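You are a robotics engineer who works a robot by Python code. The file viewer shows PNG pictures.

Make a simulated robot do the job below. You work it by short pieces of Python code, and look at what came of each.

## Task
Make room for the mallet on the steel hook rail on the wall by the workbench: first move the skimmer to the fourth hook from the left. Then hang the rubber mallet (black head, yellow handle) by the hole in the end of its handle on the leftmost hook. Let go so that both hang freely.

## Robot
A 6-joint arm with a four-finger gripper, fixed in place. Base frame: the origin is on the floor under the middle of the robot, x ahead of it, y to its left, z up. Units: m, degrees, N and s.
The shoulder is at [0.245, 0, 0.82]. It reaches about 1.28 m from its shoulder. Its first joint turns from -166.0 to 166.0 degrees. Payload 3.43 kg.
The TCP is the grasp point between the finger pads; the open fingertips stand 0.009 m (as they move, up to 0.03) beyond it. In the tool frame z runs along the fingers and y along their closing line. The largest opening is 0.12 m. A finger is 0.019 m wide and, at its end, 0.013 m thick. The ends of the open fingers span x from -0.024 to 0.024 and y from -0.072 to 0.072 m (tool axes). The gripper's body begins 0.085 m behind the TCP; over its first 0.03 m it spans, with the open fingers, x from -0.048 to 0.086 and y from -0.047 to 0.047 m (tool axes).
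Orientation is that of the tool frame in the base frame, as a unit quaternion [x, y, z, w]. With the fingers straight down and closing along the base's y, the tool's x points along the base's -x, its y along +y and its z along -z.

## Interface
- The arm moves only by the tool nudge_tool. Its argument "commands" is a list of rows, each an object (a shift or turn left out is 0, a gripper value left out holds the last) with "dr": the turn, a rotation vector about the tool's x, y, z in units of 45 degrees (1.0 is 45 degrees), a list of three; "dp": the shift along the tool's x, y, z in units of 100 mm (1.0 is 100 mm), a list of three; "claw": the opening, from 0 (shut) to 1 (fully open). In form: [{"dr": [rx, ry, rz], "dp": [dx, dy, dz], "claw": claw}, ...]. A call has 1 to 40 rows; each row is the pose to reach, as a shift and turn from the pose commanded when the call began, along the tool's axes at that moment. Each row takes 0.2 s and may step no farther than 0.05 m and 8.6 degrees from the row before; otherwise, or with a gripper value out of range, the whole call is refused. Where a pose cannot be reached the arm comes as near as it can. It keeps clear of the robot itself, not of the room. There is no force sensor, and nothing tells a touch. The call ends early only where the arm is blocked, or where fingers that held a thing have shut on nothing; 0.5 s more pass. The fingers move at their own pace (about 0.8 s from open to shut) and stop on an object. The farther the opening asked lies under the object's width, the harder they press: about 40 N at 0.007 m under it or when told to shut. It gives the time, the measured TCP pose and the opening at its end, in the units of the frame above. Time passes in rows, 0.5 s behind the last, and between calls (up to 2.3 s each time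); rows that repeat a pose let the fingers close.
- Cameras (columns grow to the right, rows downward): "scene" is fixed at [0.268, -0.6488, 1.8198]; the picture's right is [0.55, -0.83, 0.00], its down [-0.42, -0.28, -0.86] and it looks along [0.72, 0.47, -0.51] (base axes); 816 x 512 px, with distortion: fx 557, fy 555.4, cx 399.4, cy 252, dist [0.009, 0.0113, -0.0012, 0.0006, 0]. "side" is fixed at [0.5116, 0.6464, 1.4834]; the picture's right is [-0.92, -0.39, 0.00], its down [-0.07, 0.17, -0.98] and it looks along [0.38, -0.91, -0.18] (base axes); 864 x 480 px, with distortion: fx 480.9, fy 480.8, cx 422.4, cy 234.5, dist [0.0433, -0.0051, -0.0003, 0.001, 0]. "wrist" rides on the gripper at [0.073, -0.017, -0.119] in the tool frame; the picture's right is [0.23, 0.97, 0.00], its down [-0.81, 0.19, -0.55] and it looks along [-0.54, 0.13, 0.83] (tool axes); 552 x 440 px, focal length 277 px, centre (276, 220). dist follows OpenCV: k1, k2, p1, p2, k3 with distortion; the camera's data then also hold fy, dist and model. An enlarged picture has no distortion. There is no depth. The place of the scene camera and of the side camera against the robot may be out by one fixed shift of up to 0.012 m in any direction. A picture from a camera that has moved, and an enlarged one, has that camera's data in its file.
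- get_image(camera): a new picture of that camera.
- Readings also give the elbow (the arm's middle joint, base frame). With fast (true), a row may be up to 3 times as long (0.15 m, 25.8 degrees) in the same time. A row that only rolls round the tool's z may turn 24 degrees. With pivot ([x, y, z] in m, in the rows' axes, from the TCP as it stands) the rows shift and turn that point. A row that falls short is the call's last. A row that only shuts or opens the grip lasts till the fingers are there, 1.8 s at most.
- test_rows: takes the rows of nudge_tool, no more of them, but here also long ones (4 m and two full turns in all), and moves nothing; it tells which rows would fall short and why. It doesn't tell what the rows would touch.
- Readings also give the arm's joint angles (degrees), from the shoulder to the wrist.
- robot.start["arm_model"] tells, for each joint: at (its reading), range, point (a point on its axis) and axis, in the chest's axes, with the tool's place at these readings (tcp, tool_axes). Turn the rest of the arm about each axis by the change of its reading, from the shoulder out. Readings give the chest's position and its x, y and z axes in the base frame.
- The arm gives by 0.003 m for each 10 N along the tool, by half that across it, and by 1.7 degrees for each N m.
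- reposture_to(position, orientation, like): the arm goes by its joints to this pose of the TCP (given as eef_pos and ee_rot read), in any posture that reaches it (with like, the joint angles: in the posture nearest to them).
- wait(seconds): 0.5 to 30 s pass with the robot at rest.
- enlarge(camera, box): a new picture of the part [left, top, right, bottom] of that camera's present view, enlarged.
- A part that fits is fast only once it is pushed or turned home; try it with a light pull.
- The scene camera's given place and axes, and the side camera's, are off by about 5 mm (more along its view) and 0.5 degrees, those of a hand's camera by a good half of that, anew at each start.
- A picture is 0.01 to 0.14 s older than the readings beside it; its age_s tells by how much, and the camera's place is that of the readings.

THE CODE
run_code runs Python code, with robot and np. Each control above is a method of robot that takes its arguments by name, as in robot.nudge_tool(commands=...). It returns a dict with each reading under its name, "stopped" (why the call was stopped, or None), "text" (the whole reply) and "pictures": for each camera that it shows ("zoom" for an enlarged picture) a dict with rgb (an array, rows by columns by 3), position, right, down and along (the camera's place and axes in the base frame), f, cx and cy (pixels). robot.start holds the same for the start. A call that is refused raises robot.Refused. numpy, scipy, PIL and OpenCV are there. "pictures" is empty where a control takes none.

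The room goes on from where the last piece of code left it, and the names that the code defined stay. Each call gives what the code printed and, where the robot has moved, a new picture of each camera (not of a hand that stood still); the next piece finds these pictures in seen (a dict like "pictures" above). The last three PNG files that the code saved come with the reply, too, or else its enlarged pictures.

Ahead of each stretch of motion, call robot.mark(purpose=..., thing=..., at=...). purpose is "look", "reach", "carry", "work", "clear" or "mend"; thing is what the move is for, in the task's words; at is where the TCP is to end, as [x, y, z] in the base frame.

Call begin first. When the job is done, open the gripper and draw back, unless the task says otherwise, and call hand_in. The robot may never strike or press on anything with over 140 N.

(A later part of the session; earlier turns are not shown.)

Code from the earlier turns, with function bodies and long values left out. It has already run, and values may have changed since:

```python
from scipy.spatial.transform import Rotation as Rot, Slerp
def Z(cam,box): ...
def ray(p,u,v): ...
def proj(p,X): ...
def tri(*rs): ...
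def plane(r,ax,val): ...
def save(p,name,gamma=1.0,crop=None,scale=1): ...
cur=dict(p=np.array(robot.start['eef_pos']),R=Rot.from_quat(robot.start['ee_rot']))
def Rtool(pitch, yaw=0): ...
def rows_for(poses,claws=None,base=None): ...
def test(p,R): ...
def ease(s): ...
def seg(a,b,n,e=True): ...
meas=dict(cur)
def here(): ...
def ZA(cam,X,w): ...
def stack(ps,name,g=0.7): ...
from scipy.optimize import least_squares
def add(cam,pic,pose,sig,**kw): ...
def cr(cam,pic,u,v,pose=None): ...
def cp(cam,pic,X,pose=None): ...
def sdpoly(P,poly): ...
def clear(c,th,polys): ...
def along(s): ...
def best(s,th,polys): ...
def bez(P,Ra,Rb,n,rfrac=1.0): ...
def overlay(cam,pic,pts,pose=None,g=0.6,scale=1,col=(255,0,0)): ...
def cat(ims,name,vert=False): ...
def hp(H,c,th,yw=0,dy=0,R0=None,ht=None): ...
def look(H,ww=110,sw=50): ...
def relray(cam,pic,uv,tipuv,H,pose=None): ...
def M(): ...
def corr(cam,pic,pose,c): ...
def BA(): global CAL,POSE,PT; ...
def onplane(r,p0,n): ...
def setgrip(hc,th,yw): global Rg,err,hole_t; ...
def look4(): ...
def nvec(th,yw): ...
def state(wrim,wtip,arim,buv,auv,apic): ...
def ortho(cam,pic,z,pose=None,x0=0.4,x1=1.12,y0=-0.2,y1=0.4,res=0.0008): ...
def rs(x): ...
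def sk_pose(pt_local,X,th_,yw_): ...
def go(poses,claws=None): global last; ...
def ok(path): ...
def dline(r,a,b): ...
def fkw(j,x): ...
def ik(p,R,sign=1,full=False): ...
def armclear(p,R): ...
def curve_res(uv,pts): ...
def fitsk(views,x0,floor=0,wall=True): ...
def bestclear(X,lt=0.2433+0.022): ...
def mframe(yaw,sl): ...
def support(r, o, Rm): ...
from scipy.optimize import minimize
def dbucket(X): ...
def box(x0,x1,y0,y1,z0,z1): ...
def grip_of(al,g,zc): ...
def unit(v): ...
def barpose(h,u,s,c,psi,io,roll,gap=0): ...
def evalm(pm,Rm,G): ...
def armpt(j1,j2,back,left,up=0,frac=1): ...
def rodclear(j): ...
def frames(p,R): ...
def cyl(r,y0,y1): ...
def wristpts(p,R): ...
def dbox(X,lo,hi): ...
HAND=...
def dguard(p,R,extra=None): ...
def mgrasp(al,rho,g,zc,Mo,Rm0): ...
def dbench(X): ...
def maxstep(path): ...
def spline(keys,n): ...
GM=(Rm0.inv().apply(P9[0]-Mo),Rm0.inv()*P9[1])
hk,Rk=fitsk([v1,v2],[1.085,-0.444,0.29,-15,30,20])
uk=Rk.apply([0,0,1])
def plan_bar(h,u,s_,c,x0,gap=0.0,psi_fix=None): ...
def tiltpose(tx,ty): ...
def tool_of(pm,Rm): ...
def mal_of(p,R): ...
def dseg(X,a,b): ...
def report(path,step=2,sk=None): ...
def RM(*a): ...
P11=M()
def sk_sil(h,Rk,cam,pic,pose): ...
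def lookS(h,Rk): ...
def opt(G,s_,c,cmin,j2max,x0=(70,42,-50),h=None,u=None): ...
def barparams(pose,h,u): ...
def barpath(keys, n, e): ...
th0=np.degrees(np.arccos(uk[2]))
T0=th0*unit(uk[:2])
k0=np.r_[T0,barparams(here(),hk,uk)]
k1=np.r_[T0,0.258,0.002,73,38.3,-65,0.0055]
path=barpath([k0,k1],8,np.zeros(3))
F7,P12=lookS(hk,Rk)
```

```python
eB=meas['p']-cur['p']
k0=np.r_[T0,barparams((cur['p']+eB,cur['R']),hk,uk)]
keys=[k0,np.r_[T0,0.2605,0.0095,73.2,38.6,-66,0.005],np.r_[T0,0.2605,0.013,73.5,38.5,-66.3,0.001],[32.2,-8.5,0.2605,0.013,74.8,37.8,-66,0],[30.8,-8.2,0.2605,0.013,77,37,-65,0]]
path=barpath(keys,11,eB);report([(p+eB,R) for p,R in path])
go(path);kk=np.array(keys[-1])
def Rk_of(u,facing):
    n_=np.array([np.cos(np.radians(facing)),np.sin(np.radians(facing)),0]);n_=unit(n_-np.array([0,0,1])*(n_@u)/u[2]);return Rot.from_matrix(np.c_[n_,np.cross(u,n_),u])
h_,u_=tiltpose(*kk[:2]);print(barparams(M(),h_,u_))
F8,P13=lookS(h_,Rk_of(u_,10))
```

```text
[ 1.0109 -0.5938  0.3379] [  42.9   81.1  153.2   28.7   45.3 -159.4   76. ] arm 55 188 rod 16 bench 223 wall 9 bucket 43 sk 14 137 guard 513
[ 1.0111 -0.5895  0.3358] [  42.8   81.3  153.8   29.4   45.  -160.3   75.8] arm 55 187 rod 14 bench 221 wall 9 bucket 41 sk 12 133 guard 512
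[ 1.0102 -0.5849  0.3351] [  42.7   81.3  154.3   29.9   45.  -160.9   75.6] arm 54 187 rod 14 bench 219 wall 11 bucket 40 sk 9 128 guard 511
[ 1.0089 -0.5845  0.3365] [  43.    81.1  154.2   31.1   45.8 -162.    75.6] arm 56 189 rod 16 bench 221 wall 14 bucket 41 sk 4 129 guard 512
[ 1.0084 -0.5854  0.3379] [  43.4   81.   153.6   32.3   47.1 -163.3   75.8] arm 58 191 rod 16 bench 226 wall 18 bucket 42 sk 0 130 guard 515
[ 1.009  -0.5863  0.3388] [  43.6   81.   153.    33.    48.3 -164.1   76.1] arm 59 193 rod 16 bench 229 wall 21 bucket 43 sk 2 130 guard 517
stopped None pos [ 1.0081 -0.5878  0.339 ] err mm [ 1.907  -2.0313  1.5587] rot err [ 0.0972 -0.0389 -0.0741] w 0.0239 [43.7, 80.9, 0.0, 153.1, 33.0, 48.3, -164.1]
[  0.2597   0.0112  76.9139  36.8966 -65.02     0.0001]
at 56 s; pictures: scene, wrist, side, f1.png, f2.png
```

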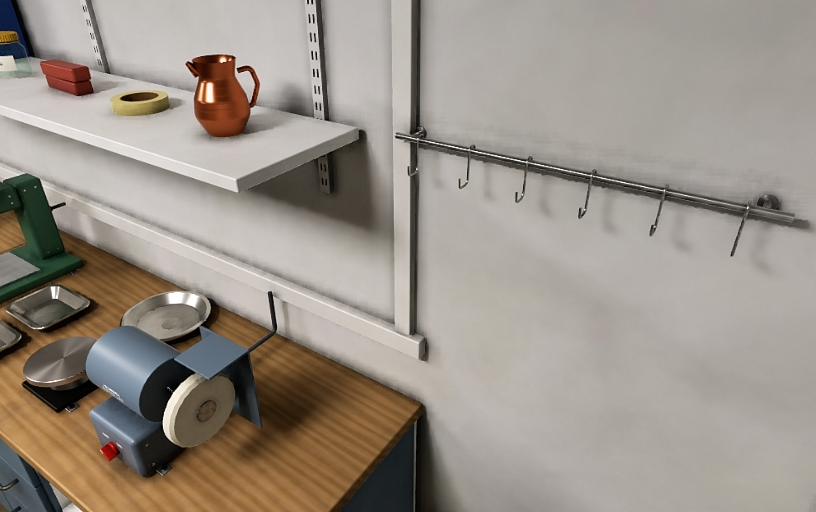

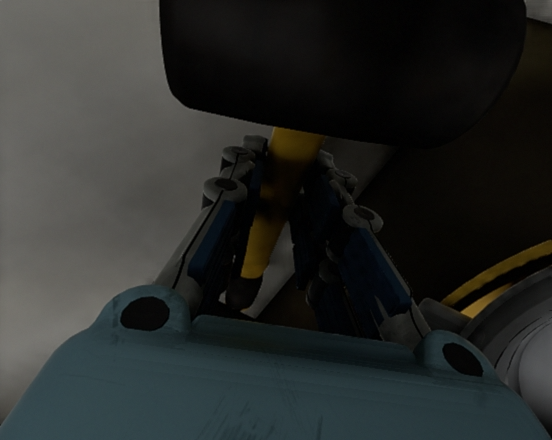

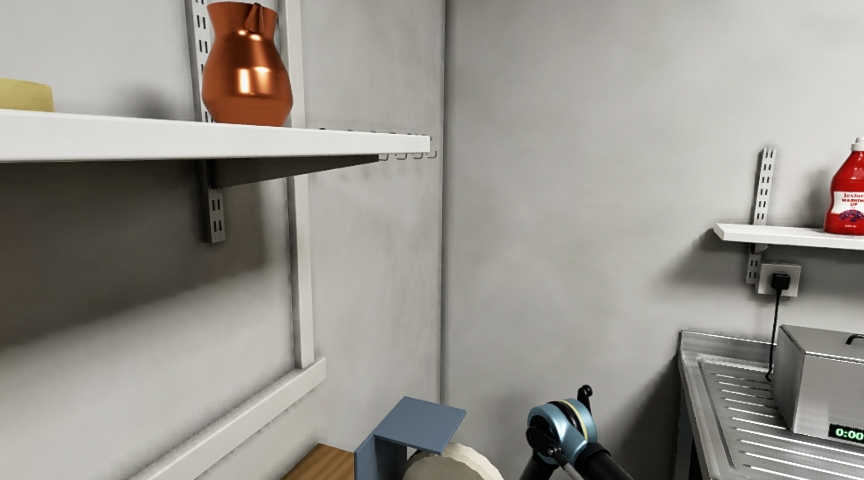

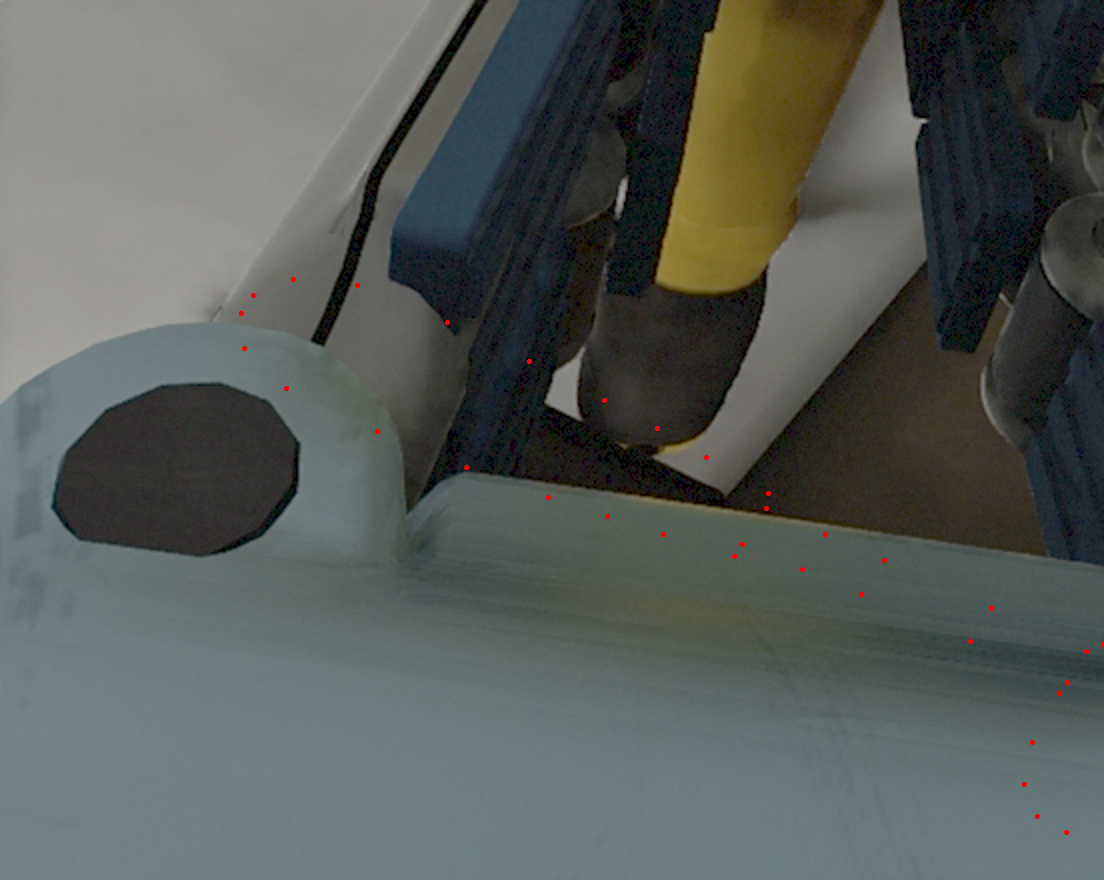

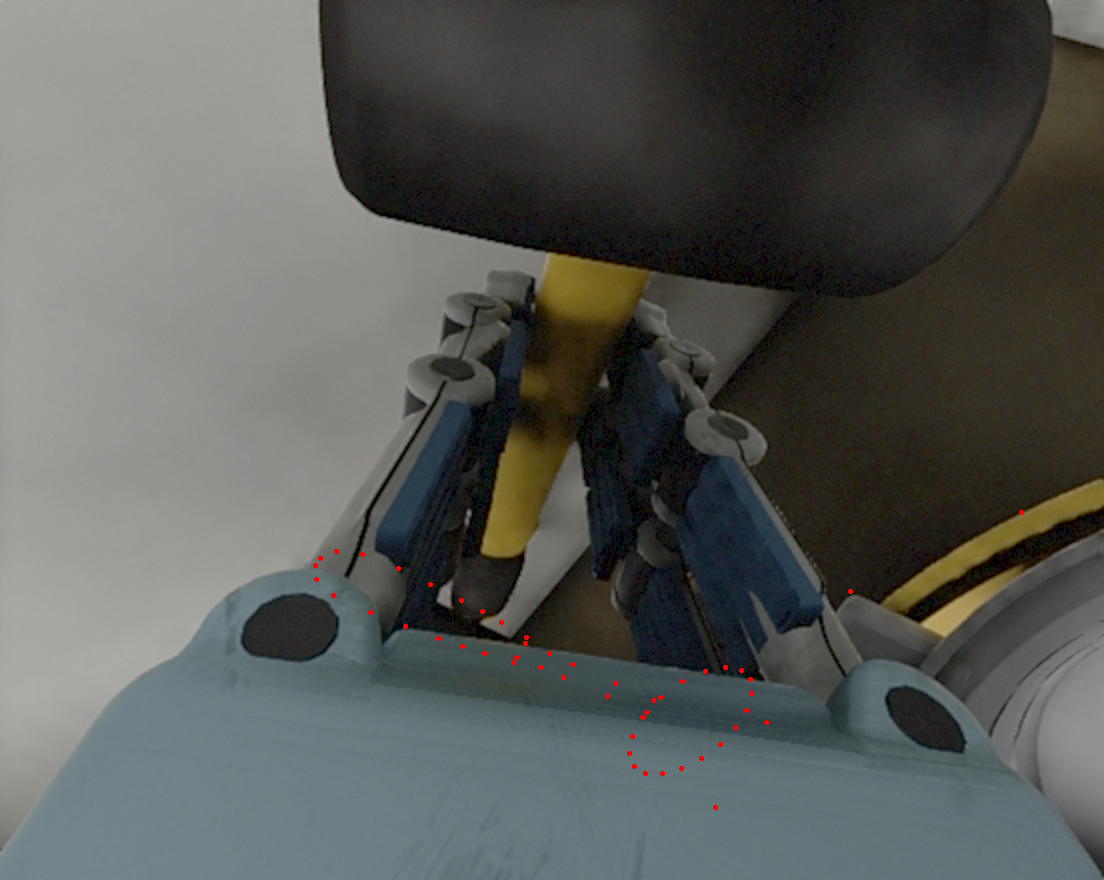

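```python
F9=Z('wrist',[212,288,268,332]);a=F9['rgb'].astype(float).mean(2)
overlay('wrist',F9,[],P13,g=0.4,scale=2).save('f1.png')
from scipy.ndimage import gaussian_filter
def edgepts(pic,p0,p1,ts,w=14):
    a=gaussian_filter(pic['rgb'].astype(float).mean(2),1.5);out=[]
    for t in ts:
        u,v=np.array(p0)*(1-t)+np.array(p1)*t;u=int(u);v=int(v);g=-np.gradient(a[v-w:v+w,u]);g=np.maximum(g-0.5*g.max(),0);out.append((u,v-w+(g*np.arange(2*w)).sum()/g.sum()))
    return out
def conv(pa,pb,uv): return (np.array(uv)-[pa['cx'],pa['cy']])/pa['f']*pb['f']+[pb['cx'],pb['cy']]
E=edgepts(F9,conv(F8,F9,(548/2,402/2)),conv(F8,F9,(725/2,495/2)),[0.03,0.08,0.13,0.7,0.77,0.84,0.9,0.95]);print(E)
def edgeres(t,E,pic,P,facing=10):
    h,u=tiltpose(*t);s=cp('wrist',pic,np.array(sk_sil(h,Rk_of(u,facing),'wrist',pic,P)[:18]),P)
    s=min((s[0::2],s[1::2]),key=lambda k:k[:,1].mean());return np.array([v-np.interp(u_,s[:,0],s[:,1]) for u_,v in E])
for ty in (-9,-8,-7,-6,-5,-4,-3,-2):
    o=least_squares(lambda x:edgeres((x[0],ty),E,F9,P13),[32]);h,u=tiltpose(o.x[0],ty)
    print(ty,o.x,np.round(o.fun,1),'top',h+0.0153*u,barparams(P13,h,u)[[0,1,5]])
E7=edgepts(F7,(545/2,411/2),(712/2,506/2),[0.03,0.1,0.17,0.6,0.7,0.8],8);print(edgeres(T0,E7,F7,P12))
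```

```text
[(81, np.float64(134.8331570590885)), (98, np.float64(142.17145781104458)), (116, np.float64(150.81304436649242)), (315, np.float64(253.55122259610167)), (339, np.float64(265.46957469462996)), (364, np.float64(277.3599248778438)), (385, np.float64(287.39040164857437)), (402, np.float64(295.513979618605))]
-9 [27.6366] [-2.7 -3.3 -3.1  3.7  3.4  2.2  1.3  0.5] top [ 1.0689 -0.4486  0.3109] [0.2656 0.0233 0.0098]
-8 [29.031] [-1.4 -2.  -1.8  3.1  2.4  1.2  0.3 -0.7] top [ 1.0765 -0.4426  0.3079] [0.2613 0.015  0.0071]
-7 [30.4049] [-0.1 -0.7 -0.5  2.3  1.7  0.4 -0.9 -2. ] top [ 1.0839 -0.4366  0.3046] [0.2573 0.0071 0.0045]
-6 [31.7563] [ 1.1  0.5  0.6  1.7  0.9 -0.7 -2.  -3. ] top [ 1.0911 -0.4307  0.3012] [ 0.2536 -0.0006  0.002 ]
-5 [33.09] [ 2.4  1.5  1.1  1.2  0.2 -1.4 -2.7 -3.7] top [ 1.0981 -0.4248  0.2975] [ 0.2501 -0.008  -0.0004]
-4 [34.4017] [ 3.1  1.9  1.5  0.2 -0.7 -2.1 -3.3 -2.2] top [ 1.1049 -0.4189  0.2937] [ 0.2469 -0.0152 -0.0027]
-3 [35.6123] [ 1.3  0.1 -0.3 -1.9 -2.8 -4.2 -0.4  7.7] top [ 1.111  -0.4131  0.29  ] [ 0.2441 -0.0219 -0.0047]
-2 [36.7497] [-1.9 -3.  -3.4 -5.1 -5.9 -2.6  7.4 15.6] top [ 1.1167 -0.4073  0.2863] [ 0.2414 -0.0283 -0.0064]
[-3.5003 -3.2751 -2.9796 -2.0152 -2.025  -2.2626]
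at 56 s; pictures: f1.png
```

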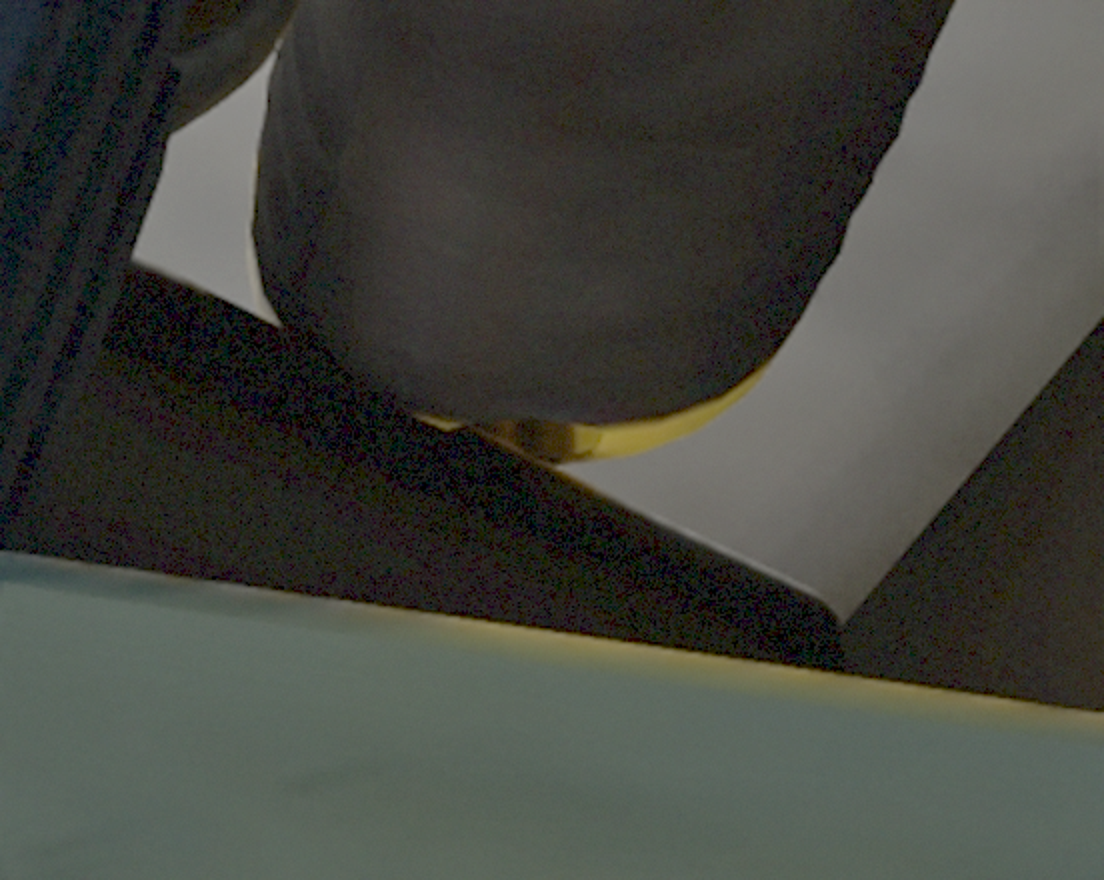

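```python
for t_ in ((29.03,-8),(30.4,-7),(31.76,-6),(33.09,-5)):
    h,u=tiltpose(*t_);print(t_,cp('wrist',F9,np.array(sk_sil(h,Rk_of(u,10),'wrist',F9,P13)[16:18]),P13)*2)
pm,Rm=mal_of(*P13);h,u=tiltpose(31,-7);need=unit(np.array([0,0,1])-u*u[2]);N=unit(np.cross(u,Rm.apply([0,0,1])))
q=(cur['p']-0.005*need,cur['R']);report([(q[0]+eB,q[1])])
go(seg(here(),q,3))
P14=M();F10=Z('wrist',[212,288,268,332]);overlay('wrist',F10,[],P13,g=0.4,scale=2).save('f1.png')
```

```text
(29.03, -8) [[ 899.2799  971.426 ]
 [1021.9828  710.4461]]
(30.4, -7) [[836.893  934.6088]
 [958.5393 678.6362]]
(31.76, -6) [[779.4171 899.6379]
 [899.8357 648.4799]]
(33.09, -5) [[726.8709 867.5541]
 [845.8965 620.9446]]
[ 1.0132 -0.5872  0.3362] [  43.4   81.5  152.5   32.9   48.2 -164.    76.5] arm 58 191 rod 13 bench 230 wall 17 bucket 43 sk 1 128 guard 519
stopped None pos [ 1.0116 -0.5876  0.3362] err mm [ 1.2611 -0.8951  1.3921] rot err [ 0.1362 -0.1198  0.0544] w 0.0239 [43.5, 81.3, 0.0, 152.7, 32.9, 48.3, -163.9]
at 57 s; pictures: scene, wrist, side, f1.png
```

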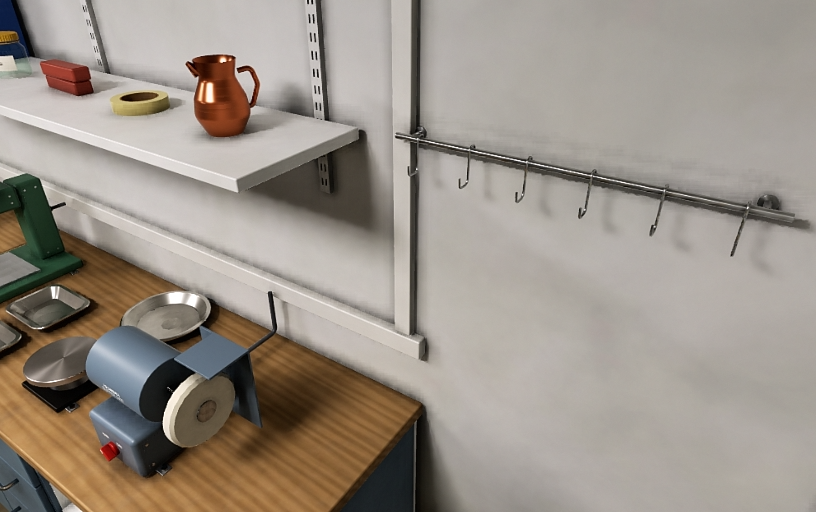

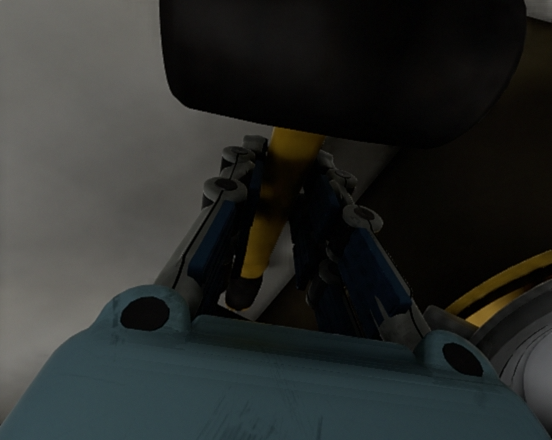

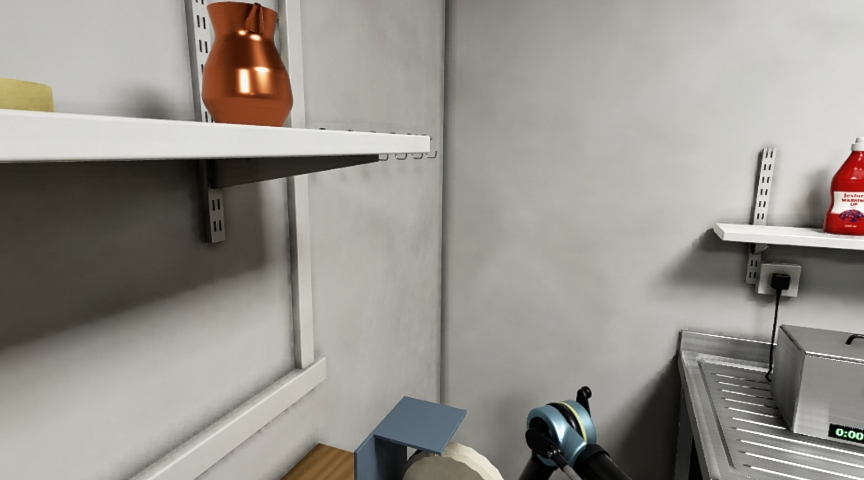

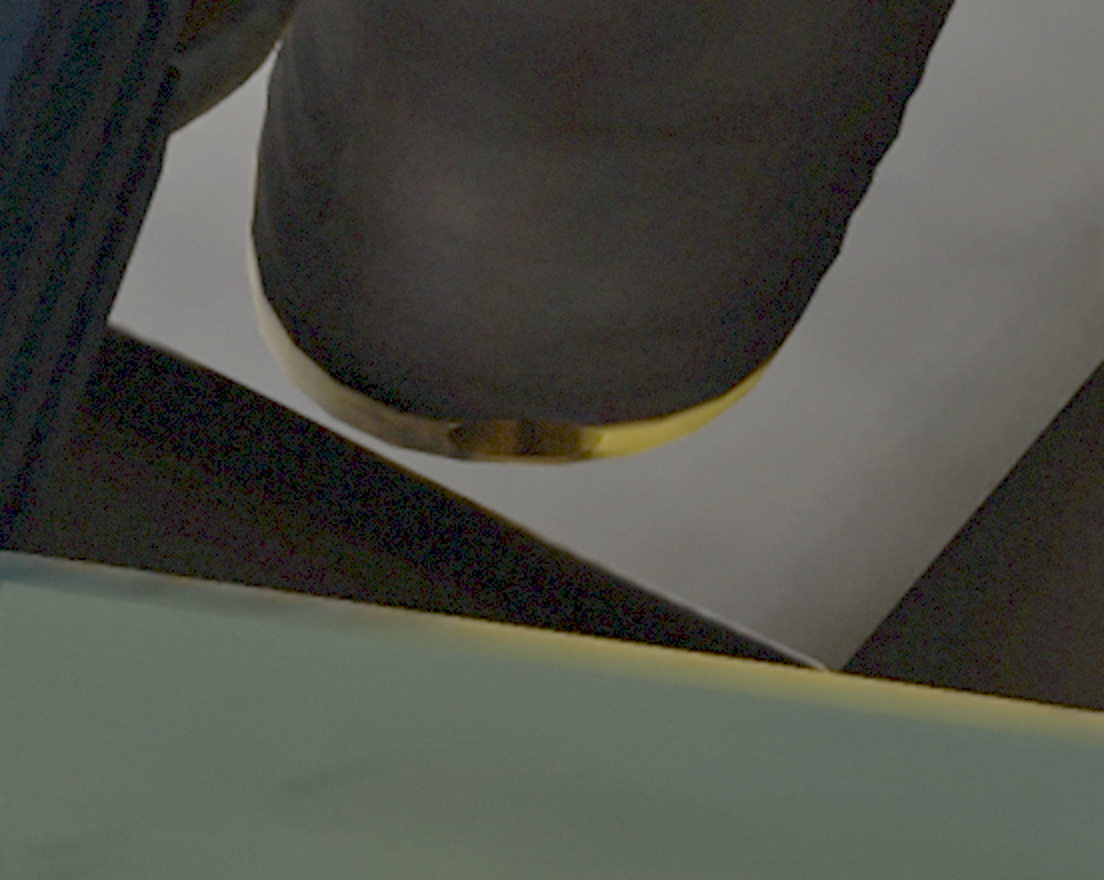

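```python
hk,uk=tiltpose(33.09,-5);Rk=Rk_of(uk,10)
pm,Rm=mal_of(*here());b_=Rm.apply([0,0,1])
Rm1=mframe(-125,4.3);Mo1=np.array([0.80,-0.228,0.8615])
D1=tool_of(Mo1,Rm1);print(D1[0],ik(*D1),Mo1+Rm1.apply([0,0,-0.275]))
# in-line end grip
RE=Rm1*Rot.from_euler('x',180,degrees=True);pE=Mo1+Rm1.apply([0,0,-0.018]);print('end grip',ik(pE,RE),RE.apply([1,0,0]),dbench(pE+RE.apply(np.vstack([HAND,box(-.024,.024,-.04,.04,0,.03)]))),ik(pE-RE.apply([0,0,0.08]),RE))
path=spline([here(),(cur['p']-0.035*b_+[-0.002,0,0.004],cur['R']),(np.array([0.985,-0.635,0.44]),RM(72,37,-55)),(np.array([0.91,-0.61,0.64]),RM(55,28,-35)),(np.array([0.85,-0.50,0.86]),RM(15,14,-8)),(np.array([0.845,-0.38,0.95]),RM(-25,6,0))],30)
report(path);print(maxstep(path))
pathB=spline([path[-1],(np.array([0.87,-0.24,0.965]),RM(-75,4.3,0)),(D1[0]+[0,-0.025,0.045],RM(-120,4.3,0)),(D1[0]+[0,0,0.012],D1[1])],20)
report(pathB)
```

```text
[ 0.9152 -0.058   0.8933] [ -2.   19.  110.8 -19.6  94.5 128.1  65.5] [ 0.9573 -0.0034  0.8821]
end grip [ 44.8  32.7 150.8  94.8  99.8 -89.8  48.6] [ 0.043   0.0614 -0.9972] 0.014374267537605706 [ 52.3  34.6 150.1  95.  107.3 -89.2  50.4]
[ 1.0047 -0.6074  0.3509] [  44.9   80.4  151.2   34.    49.  -165.6   76.7] arm 65 201 rod 21 bench 244 wall 25 bucket 49 sk 18 171 guard 526
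[ 0.9975 -0.6228  0.3798] [  45.6   77.2  149.6   32.2   49.3 -163.9   75.9] arm 73 209 rod 40 bench 250 wall 31 bucket 66 sk 35 197 guard 519
[ 0.9886 -0.6341  0.4247] [  44.7   71.2  146.8   21.5   49.7 -151.7   74.3] arm 84 215 rod 72 bench 241 wall 32 bucket 95 sk 57 230 guard 487
[ 0.9735 -0.6337  0.4771] [  44.    64.6  143.9   13.7   52.1 -140.3   72.5] arm 105 224 rod 104 bench 228 wall 38 bucket 118 sk 82 265 guard 457
[ 0.9497 -0.6275  0.5378] [  43.5   57.2  140.1    7.3   56.1 -128.5   70.6] arm 133 235 rod 136 bench 214 wall 49 bucket 153 sk 128 310 guard 430
[ 0.9234 -0.6173  0.6022] [  43.3   50.1  134.9    3.    61.4 -117.1   69.5] arm 159 251 rod 162 bench 219 wall 58 bucket 206 sk 190 361 guard 413
[ 0.9023 -0.6041  0.6644] [  43.4   44.2  128.8    1.6   67.1 -106.3   69.6] arm 177 274 rod 180 bench 235 wall 60 bucket 273 sk 257 412 guard 403
[ 0.8822 -0.5811  0.7276] [ 43.4  39.1 121.9   2.2  74.2 -93.3  70.6] arm 190 302 rod 193 bench 262 wall 55 bucket 350 sk 329 466 guard 394
[ 0.8646 -0.5506  0.7873] [ 43.4  34.7 115.7   4.5  80.7 -79.4  71.5] arm 200 329 rod 204 bench 278 wall 49 bucket 423 sk 399 519 guard 384
[ 0.853  -0.518   0.8374] [ 43.2  30.6 111.2   7.2  84.3 -65.7  71.8] arm 208 351 rod 212 bench 277 wall 43 bucket 481 sk 456 564 guard 371
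[ 0.849  -0.4872  0.8741] [ 42.2  26.6 108.5   8.7  84.4 -53.   71.1] arm 214 364 rod 221 bench 282 wall 37 bucket 522 sk 497 596 guard 353
[ 0.847  -0.4565  0.9031] [ 41.   22.5 106.9  10.2  82.6 -40.9  69.7] arm 220 372 rod 231 bench 255 wall 35 bucket 557 sk 532 622 guard 335
[ 0.8458 -0.4271  0.9251] [ 39.7  18.5 105.9  11.4  79.9 -29.7  68. ] arm 225 376 rod 241 bench 214 wall 36 bucket 584 sk 562 643 guard 320
[ 0.8451 -0.401   0.9404] [ 38.2  15.  105.4  11.8  77.  -19.8  66.3] arm 229 375 rod 250 bench 182 wall 41 bucket 604 sk 586 659 guard 304
[ 0.845 -0.38   0.95 ] [ 36.8  12.3 105.2  11.6  74.3 -11.5  64.8] arm 232 371 rod 258 bench 158 wall 47 bucket 618 sk 601 669 guard 290
(np.float64(0.03548363814713297), np.float64(8.082947345332435))
[ 0.847  -0.3628  0.9546] [ 34.6  10.5 105.1   8.9  72.4  -2.   63.9] arm 234 365 rod 265 bench 140 wall 56 bucket 622 sk 609 675 guard 274
[ 0.8506 -0.3381  0.9593] [ 31.2   8.6 104.8   4.5  70.5  11.7  62.8] arm 235 357 rod 274 bench 117 wall 72 bucket 625 sk 617 681 guard 253
[ 0.8562 -0.3069  0.9629] [ 26.7   7.  104.6  -1.2  69.8  28.6  62. ] arm 237 350 rod 284 bench 96 wall 96 bucket 626 sk 626 686 guard 229
[ 0.8636 -0.2702  0.9647] [ 21.4   6.4 104.5  -7.6  70.9  47.3  61.7] arm 237 345 rod 294 bench 81 wall 126 bucket 627 sk 634 692 guard 190
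[ 0.8725 -0.2296  0.9649] [ 15.8   6.8 104.5 -13.4  73.9  66.1  62. ] arm 236 344 rod 302 bench 72 wall 160 bucket 627 sk 643 698 guard 148
[ 0.8879 -0.1828  0.9614] [  9.7   9.2 104.5 -17.9  79.4  86.1  63.4] arm 233 340 rod 304 bench 68 wall 150 bucket 624 sk 652 703 guard 105
[ 0.9042 -0.1363  0.954 ] [  4.7  12.7 104.7 -20.   85.6 104.   65.4] arm 228 333 rod 302 bench 60 wall 112 bucket 617 sk 661 708 guard 63
[ 0.9139 -0.0983  0.9441] [  1.2  15.5 105.1 -20.2  90.4 116.9  66.8] arm 223 323 rod 300 bench 50 wall 90 bucket 611 sk 670 711 guard 33
[ 0.9152 -0.073   0.9296] [ -0.8  17.1 106.6 -19.9  93.1 124.3  66.9] arm 221 309 rod 298 bench 36 wall 83 bucket 602 sk 672 709 guard 13
[ 0.9152 -0.058   0.9053] [ -2.   18.5 109.3 -19.6  94.5 128.1  66. ] arm 218 284 rod 296 bench 12 wall 80 bucket 582 sk 661 695 guard 1
at 57 s; pictures: none, as the robot has not moved
```

```python
for yw_,x_,ov in ((-135,0.80,0.105),(-140,0.80,0.112),(-135,0.82,0.11),(-130,0.83,0.11)):
    Rm1=mframe(yw_,6);Mo1=np.array([x_,-0.15+ov*np.sin(np.radians(yw_)),0.8815-0.275*np.sin(np.radians(6))])
    D1=tool_of(Mo1,Rm1);RE=Rm1*Rot.from_euler('x',180,degrees=True);pE=Mo1+Rm1.apply([0,0,-0.018])
    print(yw_,x_,ov,Mo1,'end',ik(pE,RE),dbench(pE+RE.apply(np.vstack([HAND,box(-.024,.024,-.04,.04,0,.03)]))));report([D1])
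go(path)
```

```text
-135 0.8 0.105 [ 0.8    -0.2242  0.8528] end [ 44.8  32.1 156.2  96.5  89.8 -90.6  44.3] 0.010432841472076598
[ 0.9423 -0.0776  0.8907] [  0.4  22.8 109.2 -17.5  95.8 135.7  68.6] arm 209 272 rod 281 bench 0 wall 46 bucket 562 sk 645 666 guard 37
-140 0.8 0.112 [ 0.8    -0.222   0.8528] end [ 44.5  31.  158.   96.6  84.6 -91.1  42.2] 0.009053099243555213
[ 0.9545 -0.0883  0.8907] [  1.4  24.9 108.1 -17.   97.  139.5  70.3] arm 204 272 rod 274 bench 0 wall 31 bucket 563 sk 645 657 guard 46
-135 0.82 0.11 [ 0.82   -0.2278  0.8528] end [ 43.6  33.  154.7  96.5  88.7 -90.7  46. ] 0.013968375378009323
[ 0.9623 -0.0811  0.8907] [  0.7  25.  108.1 -17.5  95.7 135.4  70.4] arm 204 272 rod 275 bench 0 wall 26 bucket 563 sk 635 660 guard 40
-130 0.83 0.11 [ 0.83   -0.2343  0.8528] end [ 43.4  34.8 152.1  96.5  93.4 -90.2  49.2] 0.020062918960874254
[ 0.9589 -0.0758  0.8907] [  0.1  23.9 108.6 -18.   94.4 131.2  69.6] arm 206 272 rod 279 bench 0 wall 32 bucket 561 sk 629 665 guard 34
stopped None pos [ 0.8461 -0.382   0.9521] err mm [ 1.1 -2.   2.1] rot err [-0.0672 -0.1302  0.0031] w 0.0239 [36.9, 12.4, 0.0, 105.0, 11.7, 74.2, -11.5]
at 64 s; pictures: scene, wrist, side
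```

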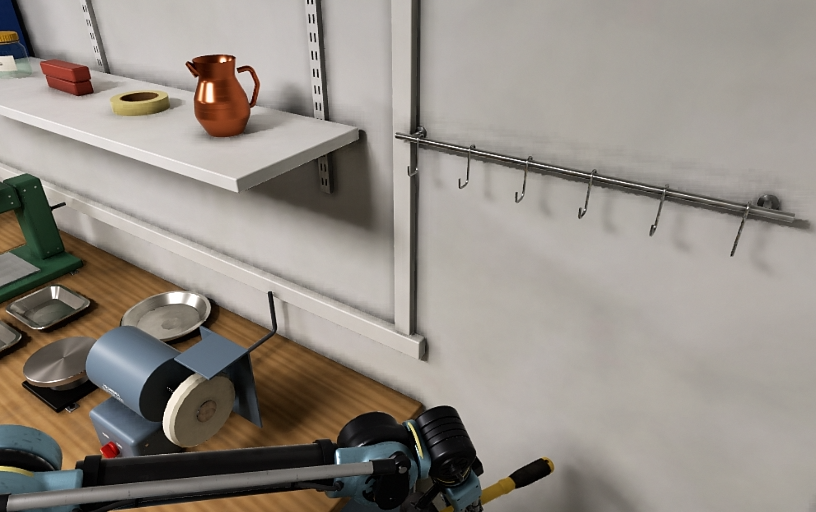

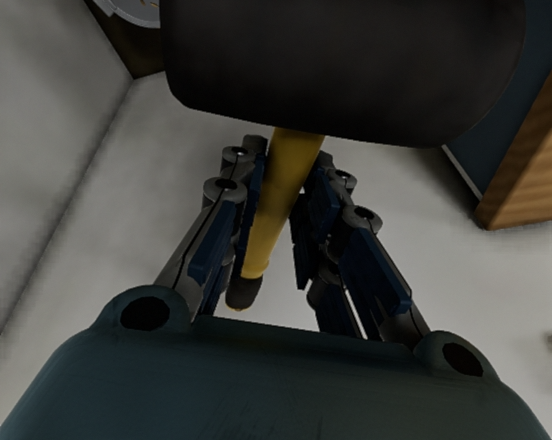

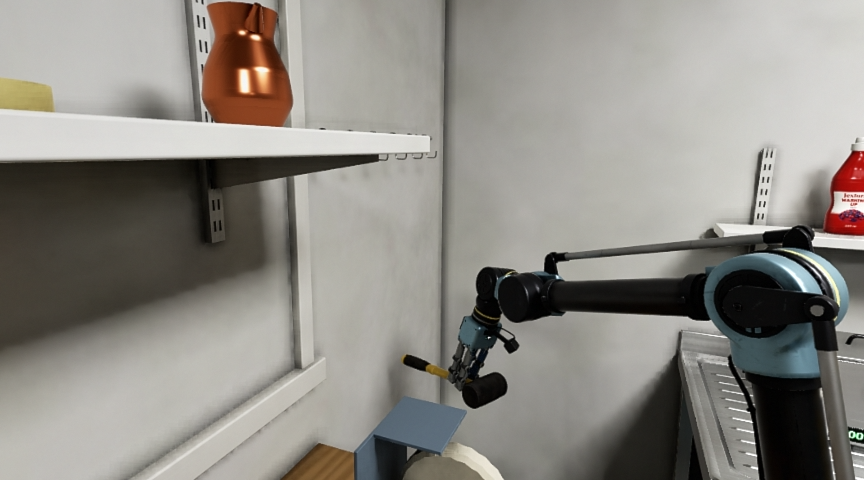

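```python
P15=M();B9=Z('side',[392,342,452,376]);A17=Z('scene',[505,445,565,483]);B10=Z('side',[390,330,530,415])
pm,Rm=mal_of(*P15)
pts=[pm+Rm.apply(v) for v in ([0,0,0],[-0.0125,0,0],[0.0125,0,0],[0,0,0.012],[0,0,-0.05],[0,0,-0.275])]
overlay('side',B9,pts).save('b.png');overlay('scene',A17,pts).save('a.png');overlay('side',B10,pts).save('g.png')
Rm1=mframe(-131,6.2);Mo1=np.array([0.822,-0.15+0.104*np.sin(np.radians(-131)),0.8815-0.275*np.sin(np.radians(6.2))])
D1=tool_of(Mo1,Rm1);RE=Rm1*Rot.from_euler('x',180,degrees=True);pE=Mo1+Rm1.apply([0,0,-0.018]);report([D1])
ok([(pE-RE.apply([0,0,0.08]),RE),(pE,RE)])
```

```text
[ 0.9536 -0.0724  0.8904] [ -0.1  23.4 108.9 -17.7  94.6 132.4  69.1] arm 208 272 rod 280 bench 0 wall 37 bucket 561 sk 633 667 guard 32
every row is in reach
at 64 s; pictures: scene, wrist, side, b.png, a.png, g.png
```

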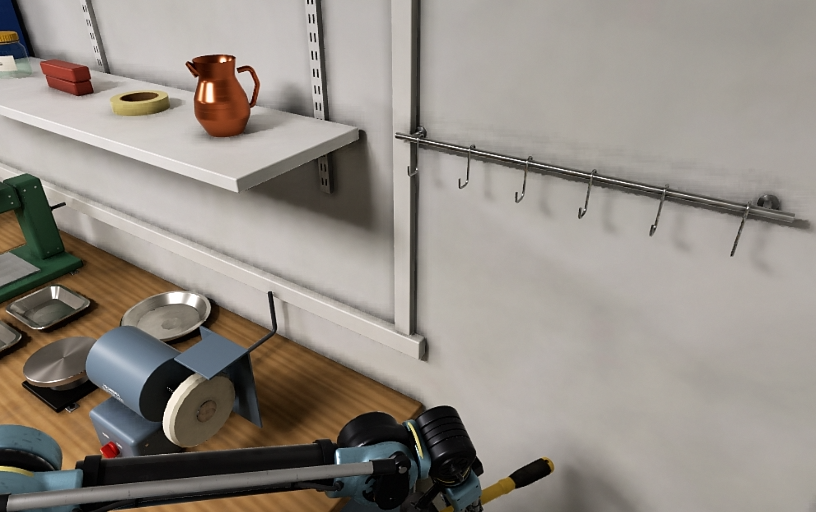

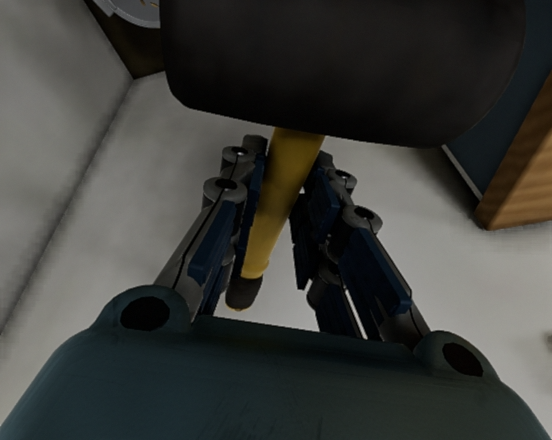

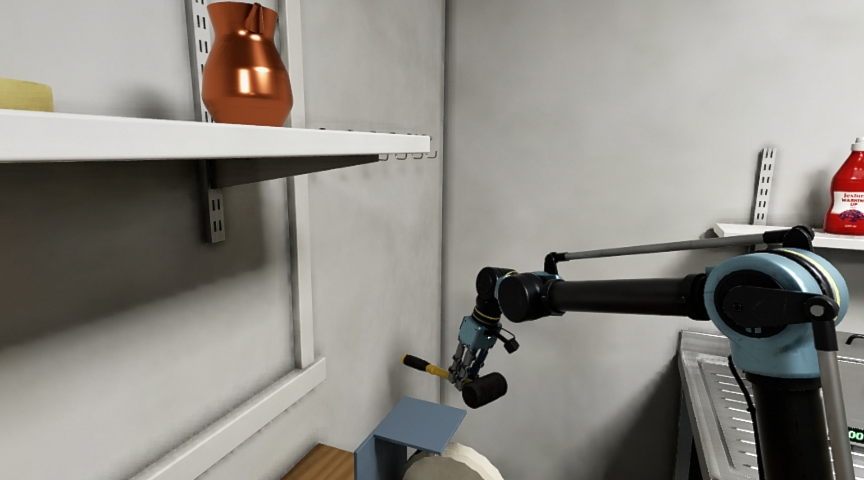

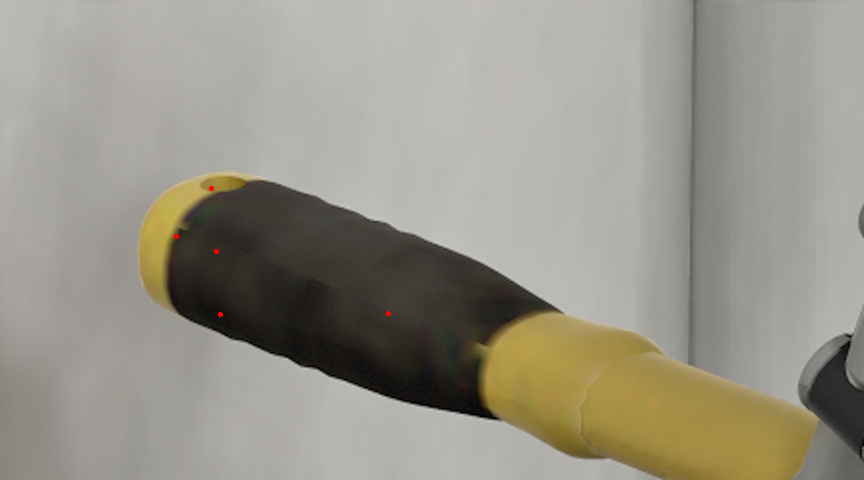

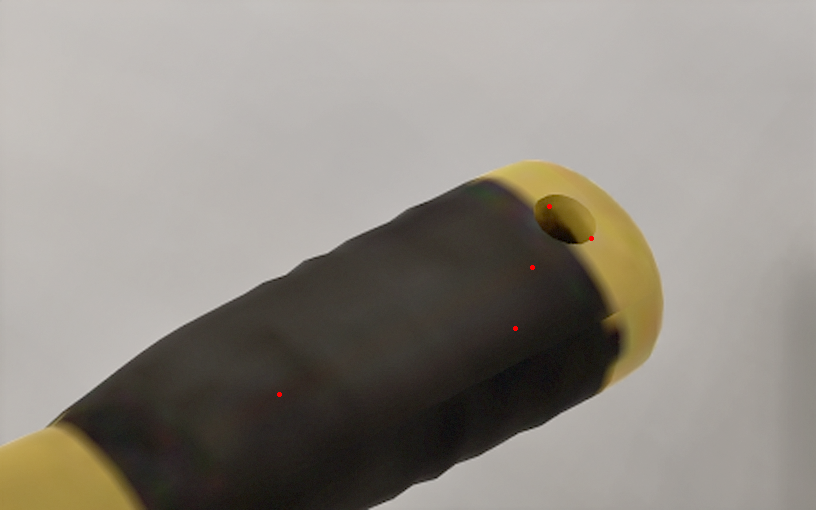

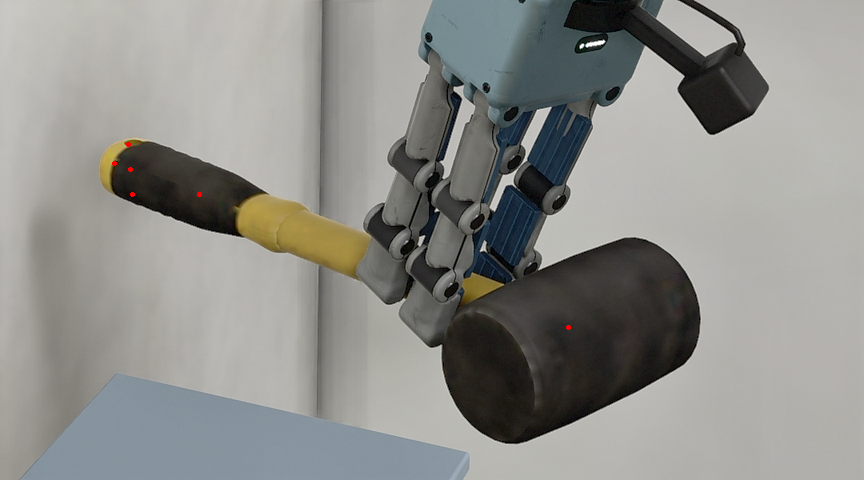

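```python
e1=np.array([0.001,0,0.0018])
pathB=spline([here(),(np.array([0.875,-0.25,0.965]),RM(-78,5,0)),(D1[0]+[-0.01,-0.03,0.045],RM(-124,6,0)),(D1[0]+[0,0,0.008]-e1,D1[1]),(D1[0]-e1,D1[1])],24)
report(pathB,3);print(maxstep(pathB))
robot.mark(purpose='mend',thing='rubber mallet',at=D1[0].tolist())
go(pathB)
a=Z('scene',[290,360,450,512]);save(a,'a.png',0.6)
```

```text
[ 0.8471 -0.3589  0.9563] [ 33.9  10.1 104.9   7.6  72.    2.1  63.7] arm 234 364 rod 267 bench 135 wall 62 bucket 621 sk 611 677 guard 269
[ 0.8534 -0.3266  0.9618] [ 29.1   8.1 104.5   1.1  70.5  22.1  62.8] arm 236 355 rod 278 bench 109 wall 88 bucket 623 sk 622 683 guard 242
[ 0.8647 -0.2846  0.9646] [ 22.8   7.4 104.3  -6.8  71.4  46.1  62.5] arm 236 347 rod 290 bench 86 wall 126 bucket 623 sk 633 688 guard 204
[ 0.8802 -0.2352  0.9646] [ 15.8   8.4 104.1 -13.9  75.3  70.7  63.2] arm 235 344 rod 298 bench 73 wall 167 bucket 623 sk 644 694 guard 153
[ 0.9081 -0.1769  0.9575] [  8.8  12.7 104.  -18.2  82.6  96.3  65.8] arm 228 338 rod 297 bench 65 wall 114 bucket 615 sk 650 696 guard 101
[ 0.9352 -0.1232  0.9436] [  3.8  18.  104.1 -18.8  89.6 116.7  68.8] arm 219 325 rod 290 bench 52 wall 66 bucket 603 sk 655 695 guard 61
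[ 0.9496 -0.083   0.918 ] [  0.7  21.7 105.9 -18.   93.7 129.3  69.8] arm 211 299 rod 284 bench 27 wall 43 bucket 585 sk 651 686 guard 43
[ 0.9526 -0.0724  0.8886] [ -0.1  23.4 109.1 -17.7  94.6 132.4  69. ] arm 208 270 rod 280 bench 0 wall 38 bucket 560 sk 632 666 guard 32
(np.float64(0.022532270564016812), np.float64(6.449309032875146))
stopped None pos [ 0.9526 -0.0754  0.8911] err mm [ 0.0047 -3.0236  2.4862] rot err [ 0.3486 -0.1678  0.029 ] w 0.0239 [0.2, 23.4, 0.0, 108.9, -17.4, 94.5, 132.1]
at 69 s; pictures: scene, wrist, side, a.png
```

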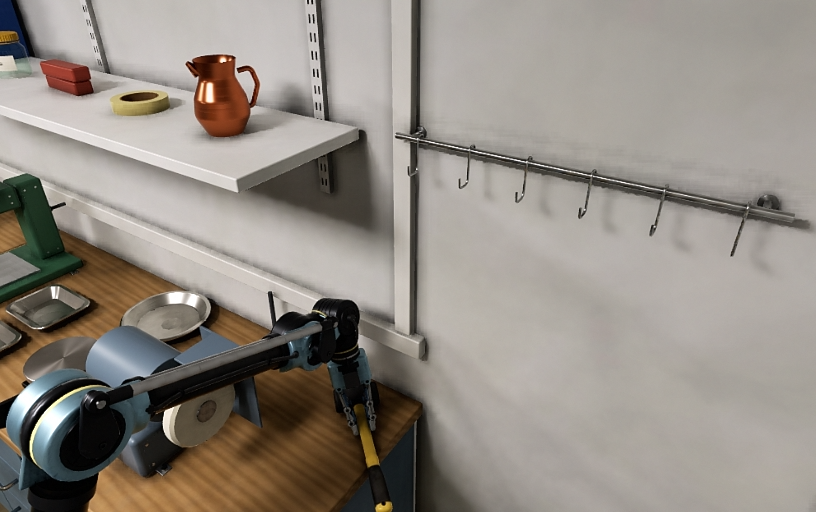

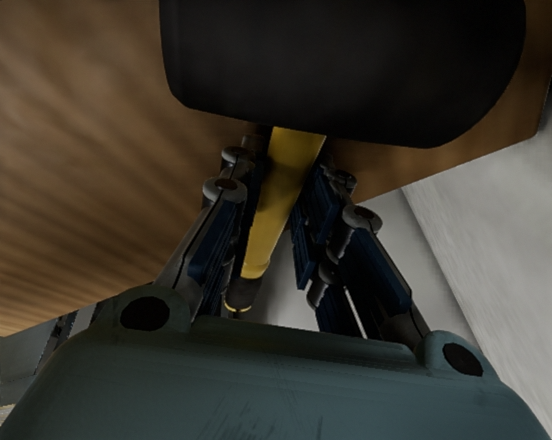

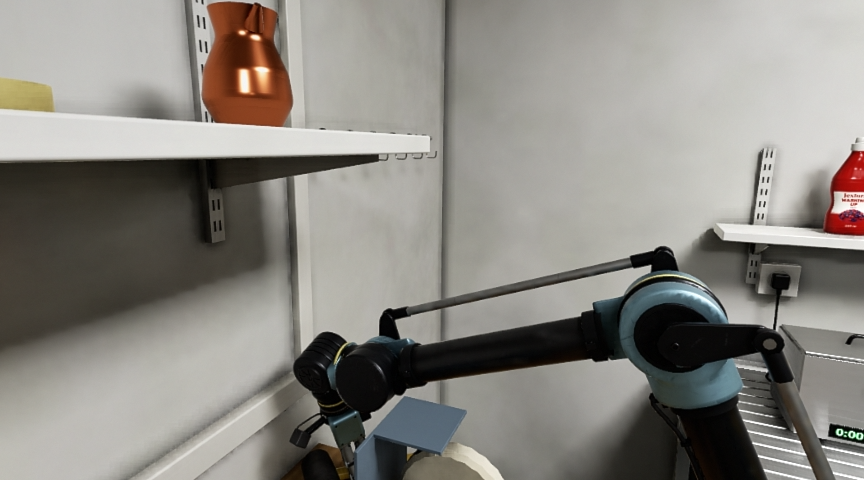

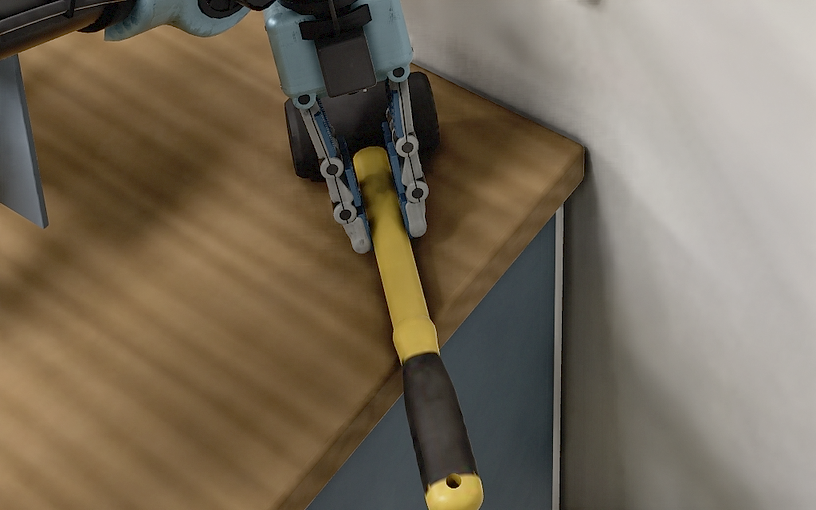

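```python
go([here()]*2,[0.24,0.31])
a2=Z('scene',[290,360,450,512]);stack([a,a2],'a.png',0.6)
```

```text
stopped None pos [ 0.9519 -0.0745  0.8898] err mm [-0.6953 -2.1236  1.1862] rot err [0.0056 0.0527 0.0109] w 0.0368 [0.1, 23.3, 0.0, 109.0, -17.7, 94.6, 132.2]
at 70 s; pictures: scene, wrist, side, a.png
```

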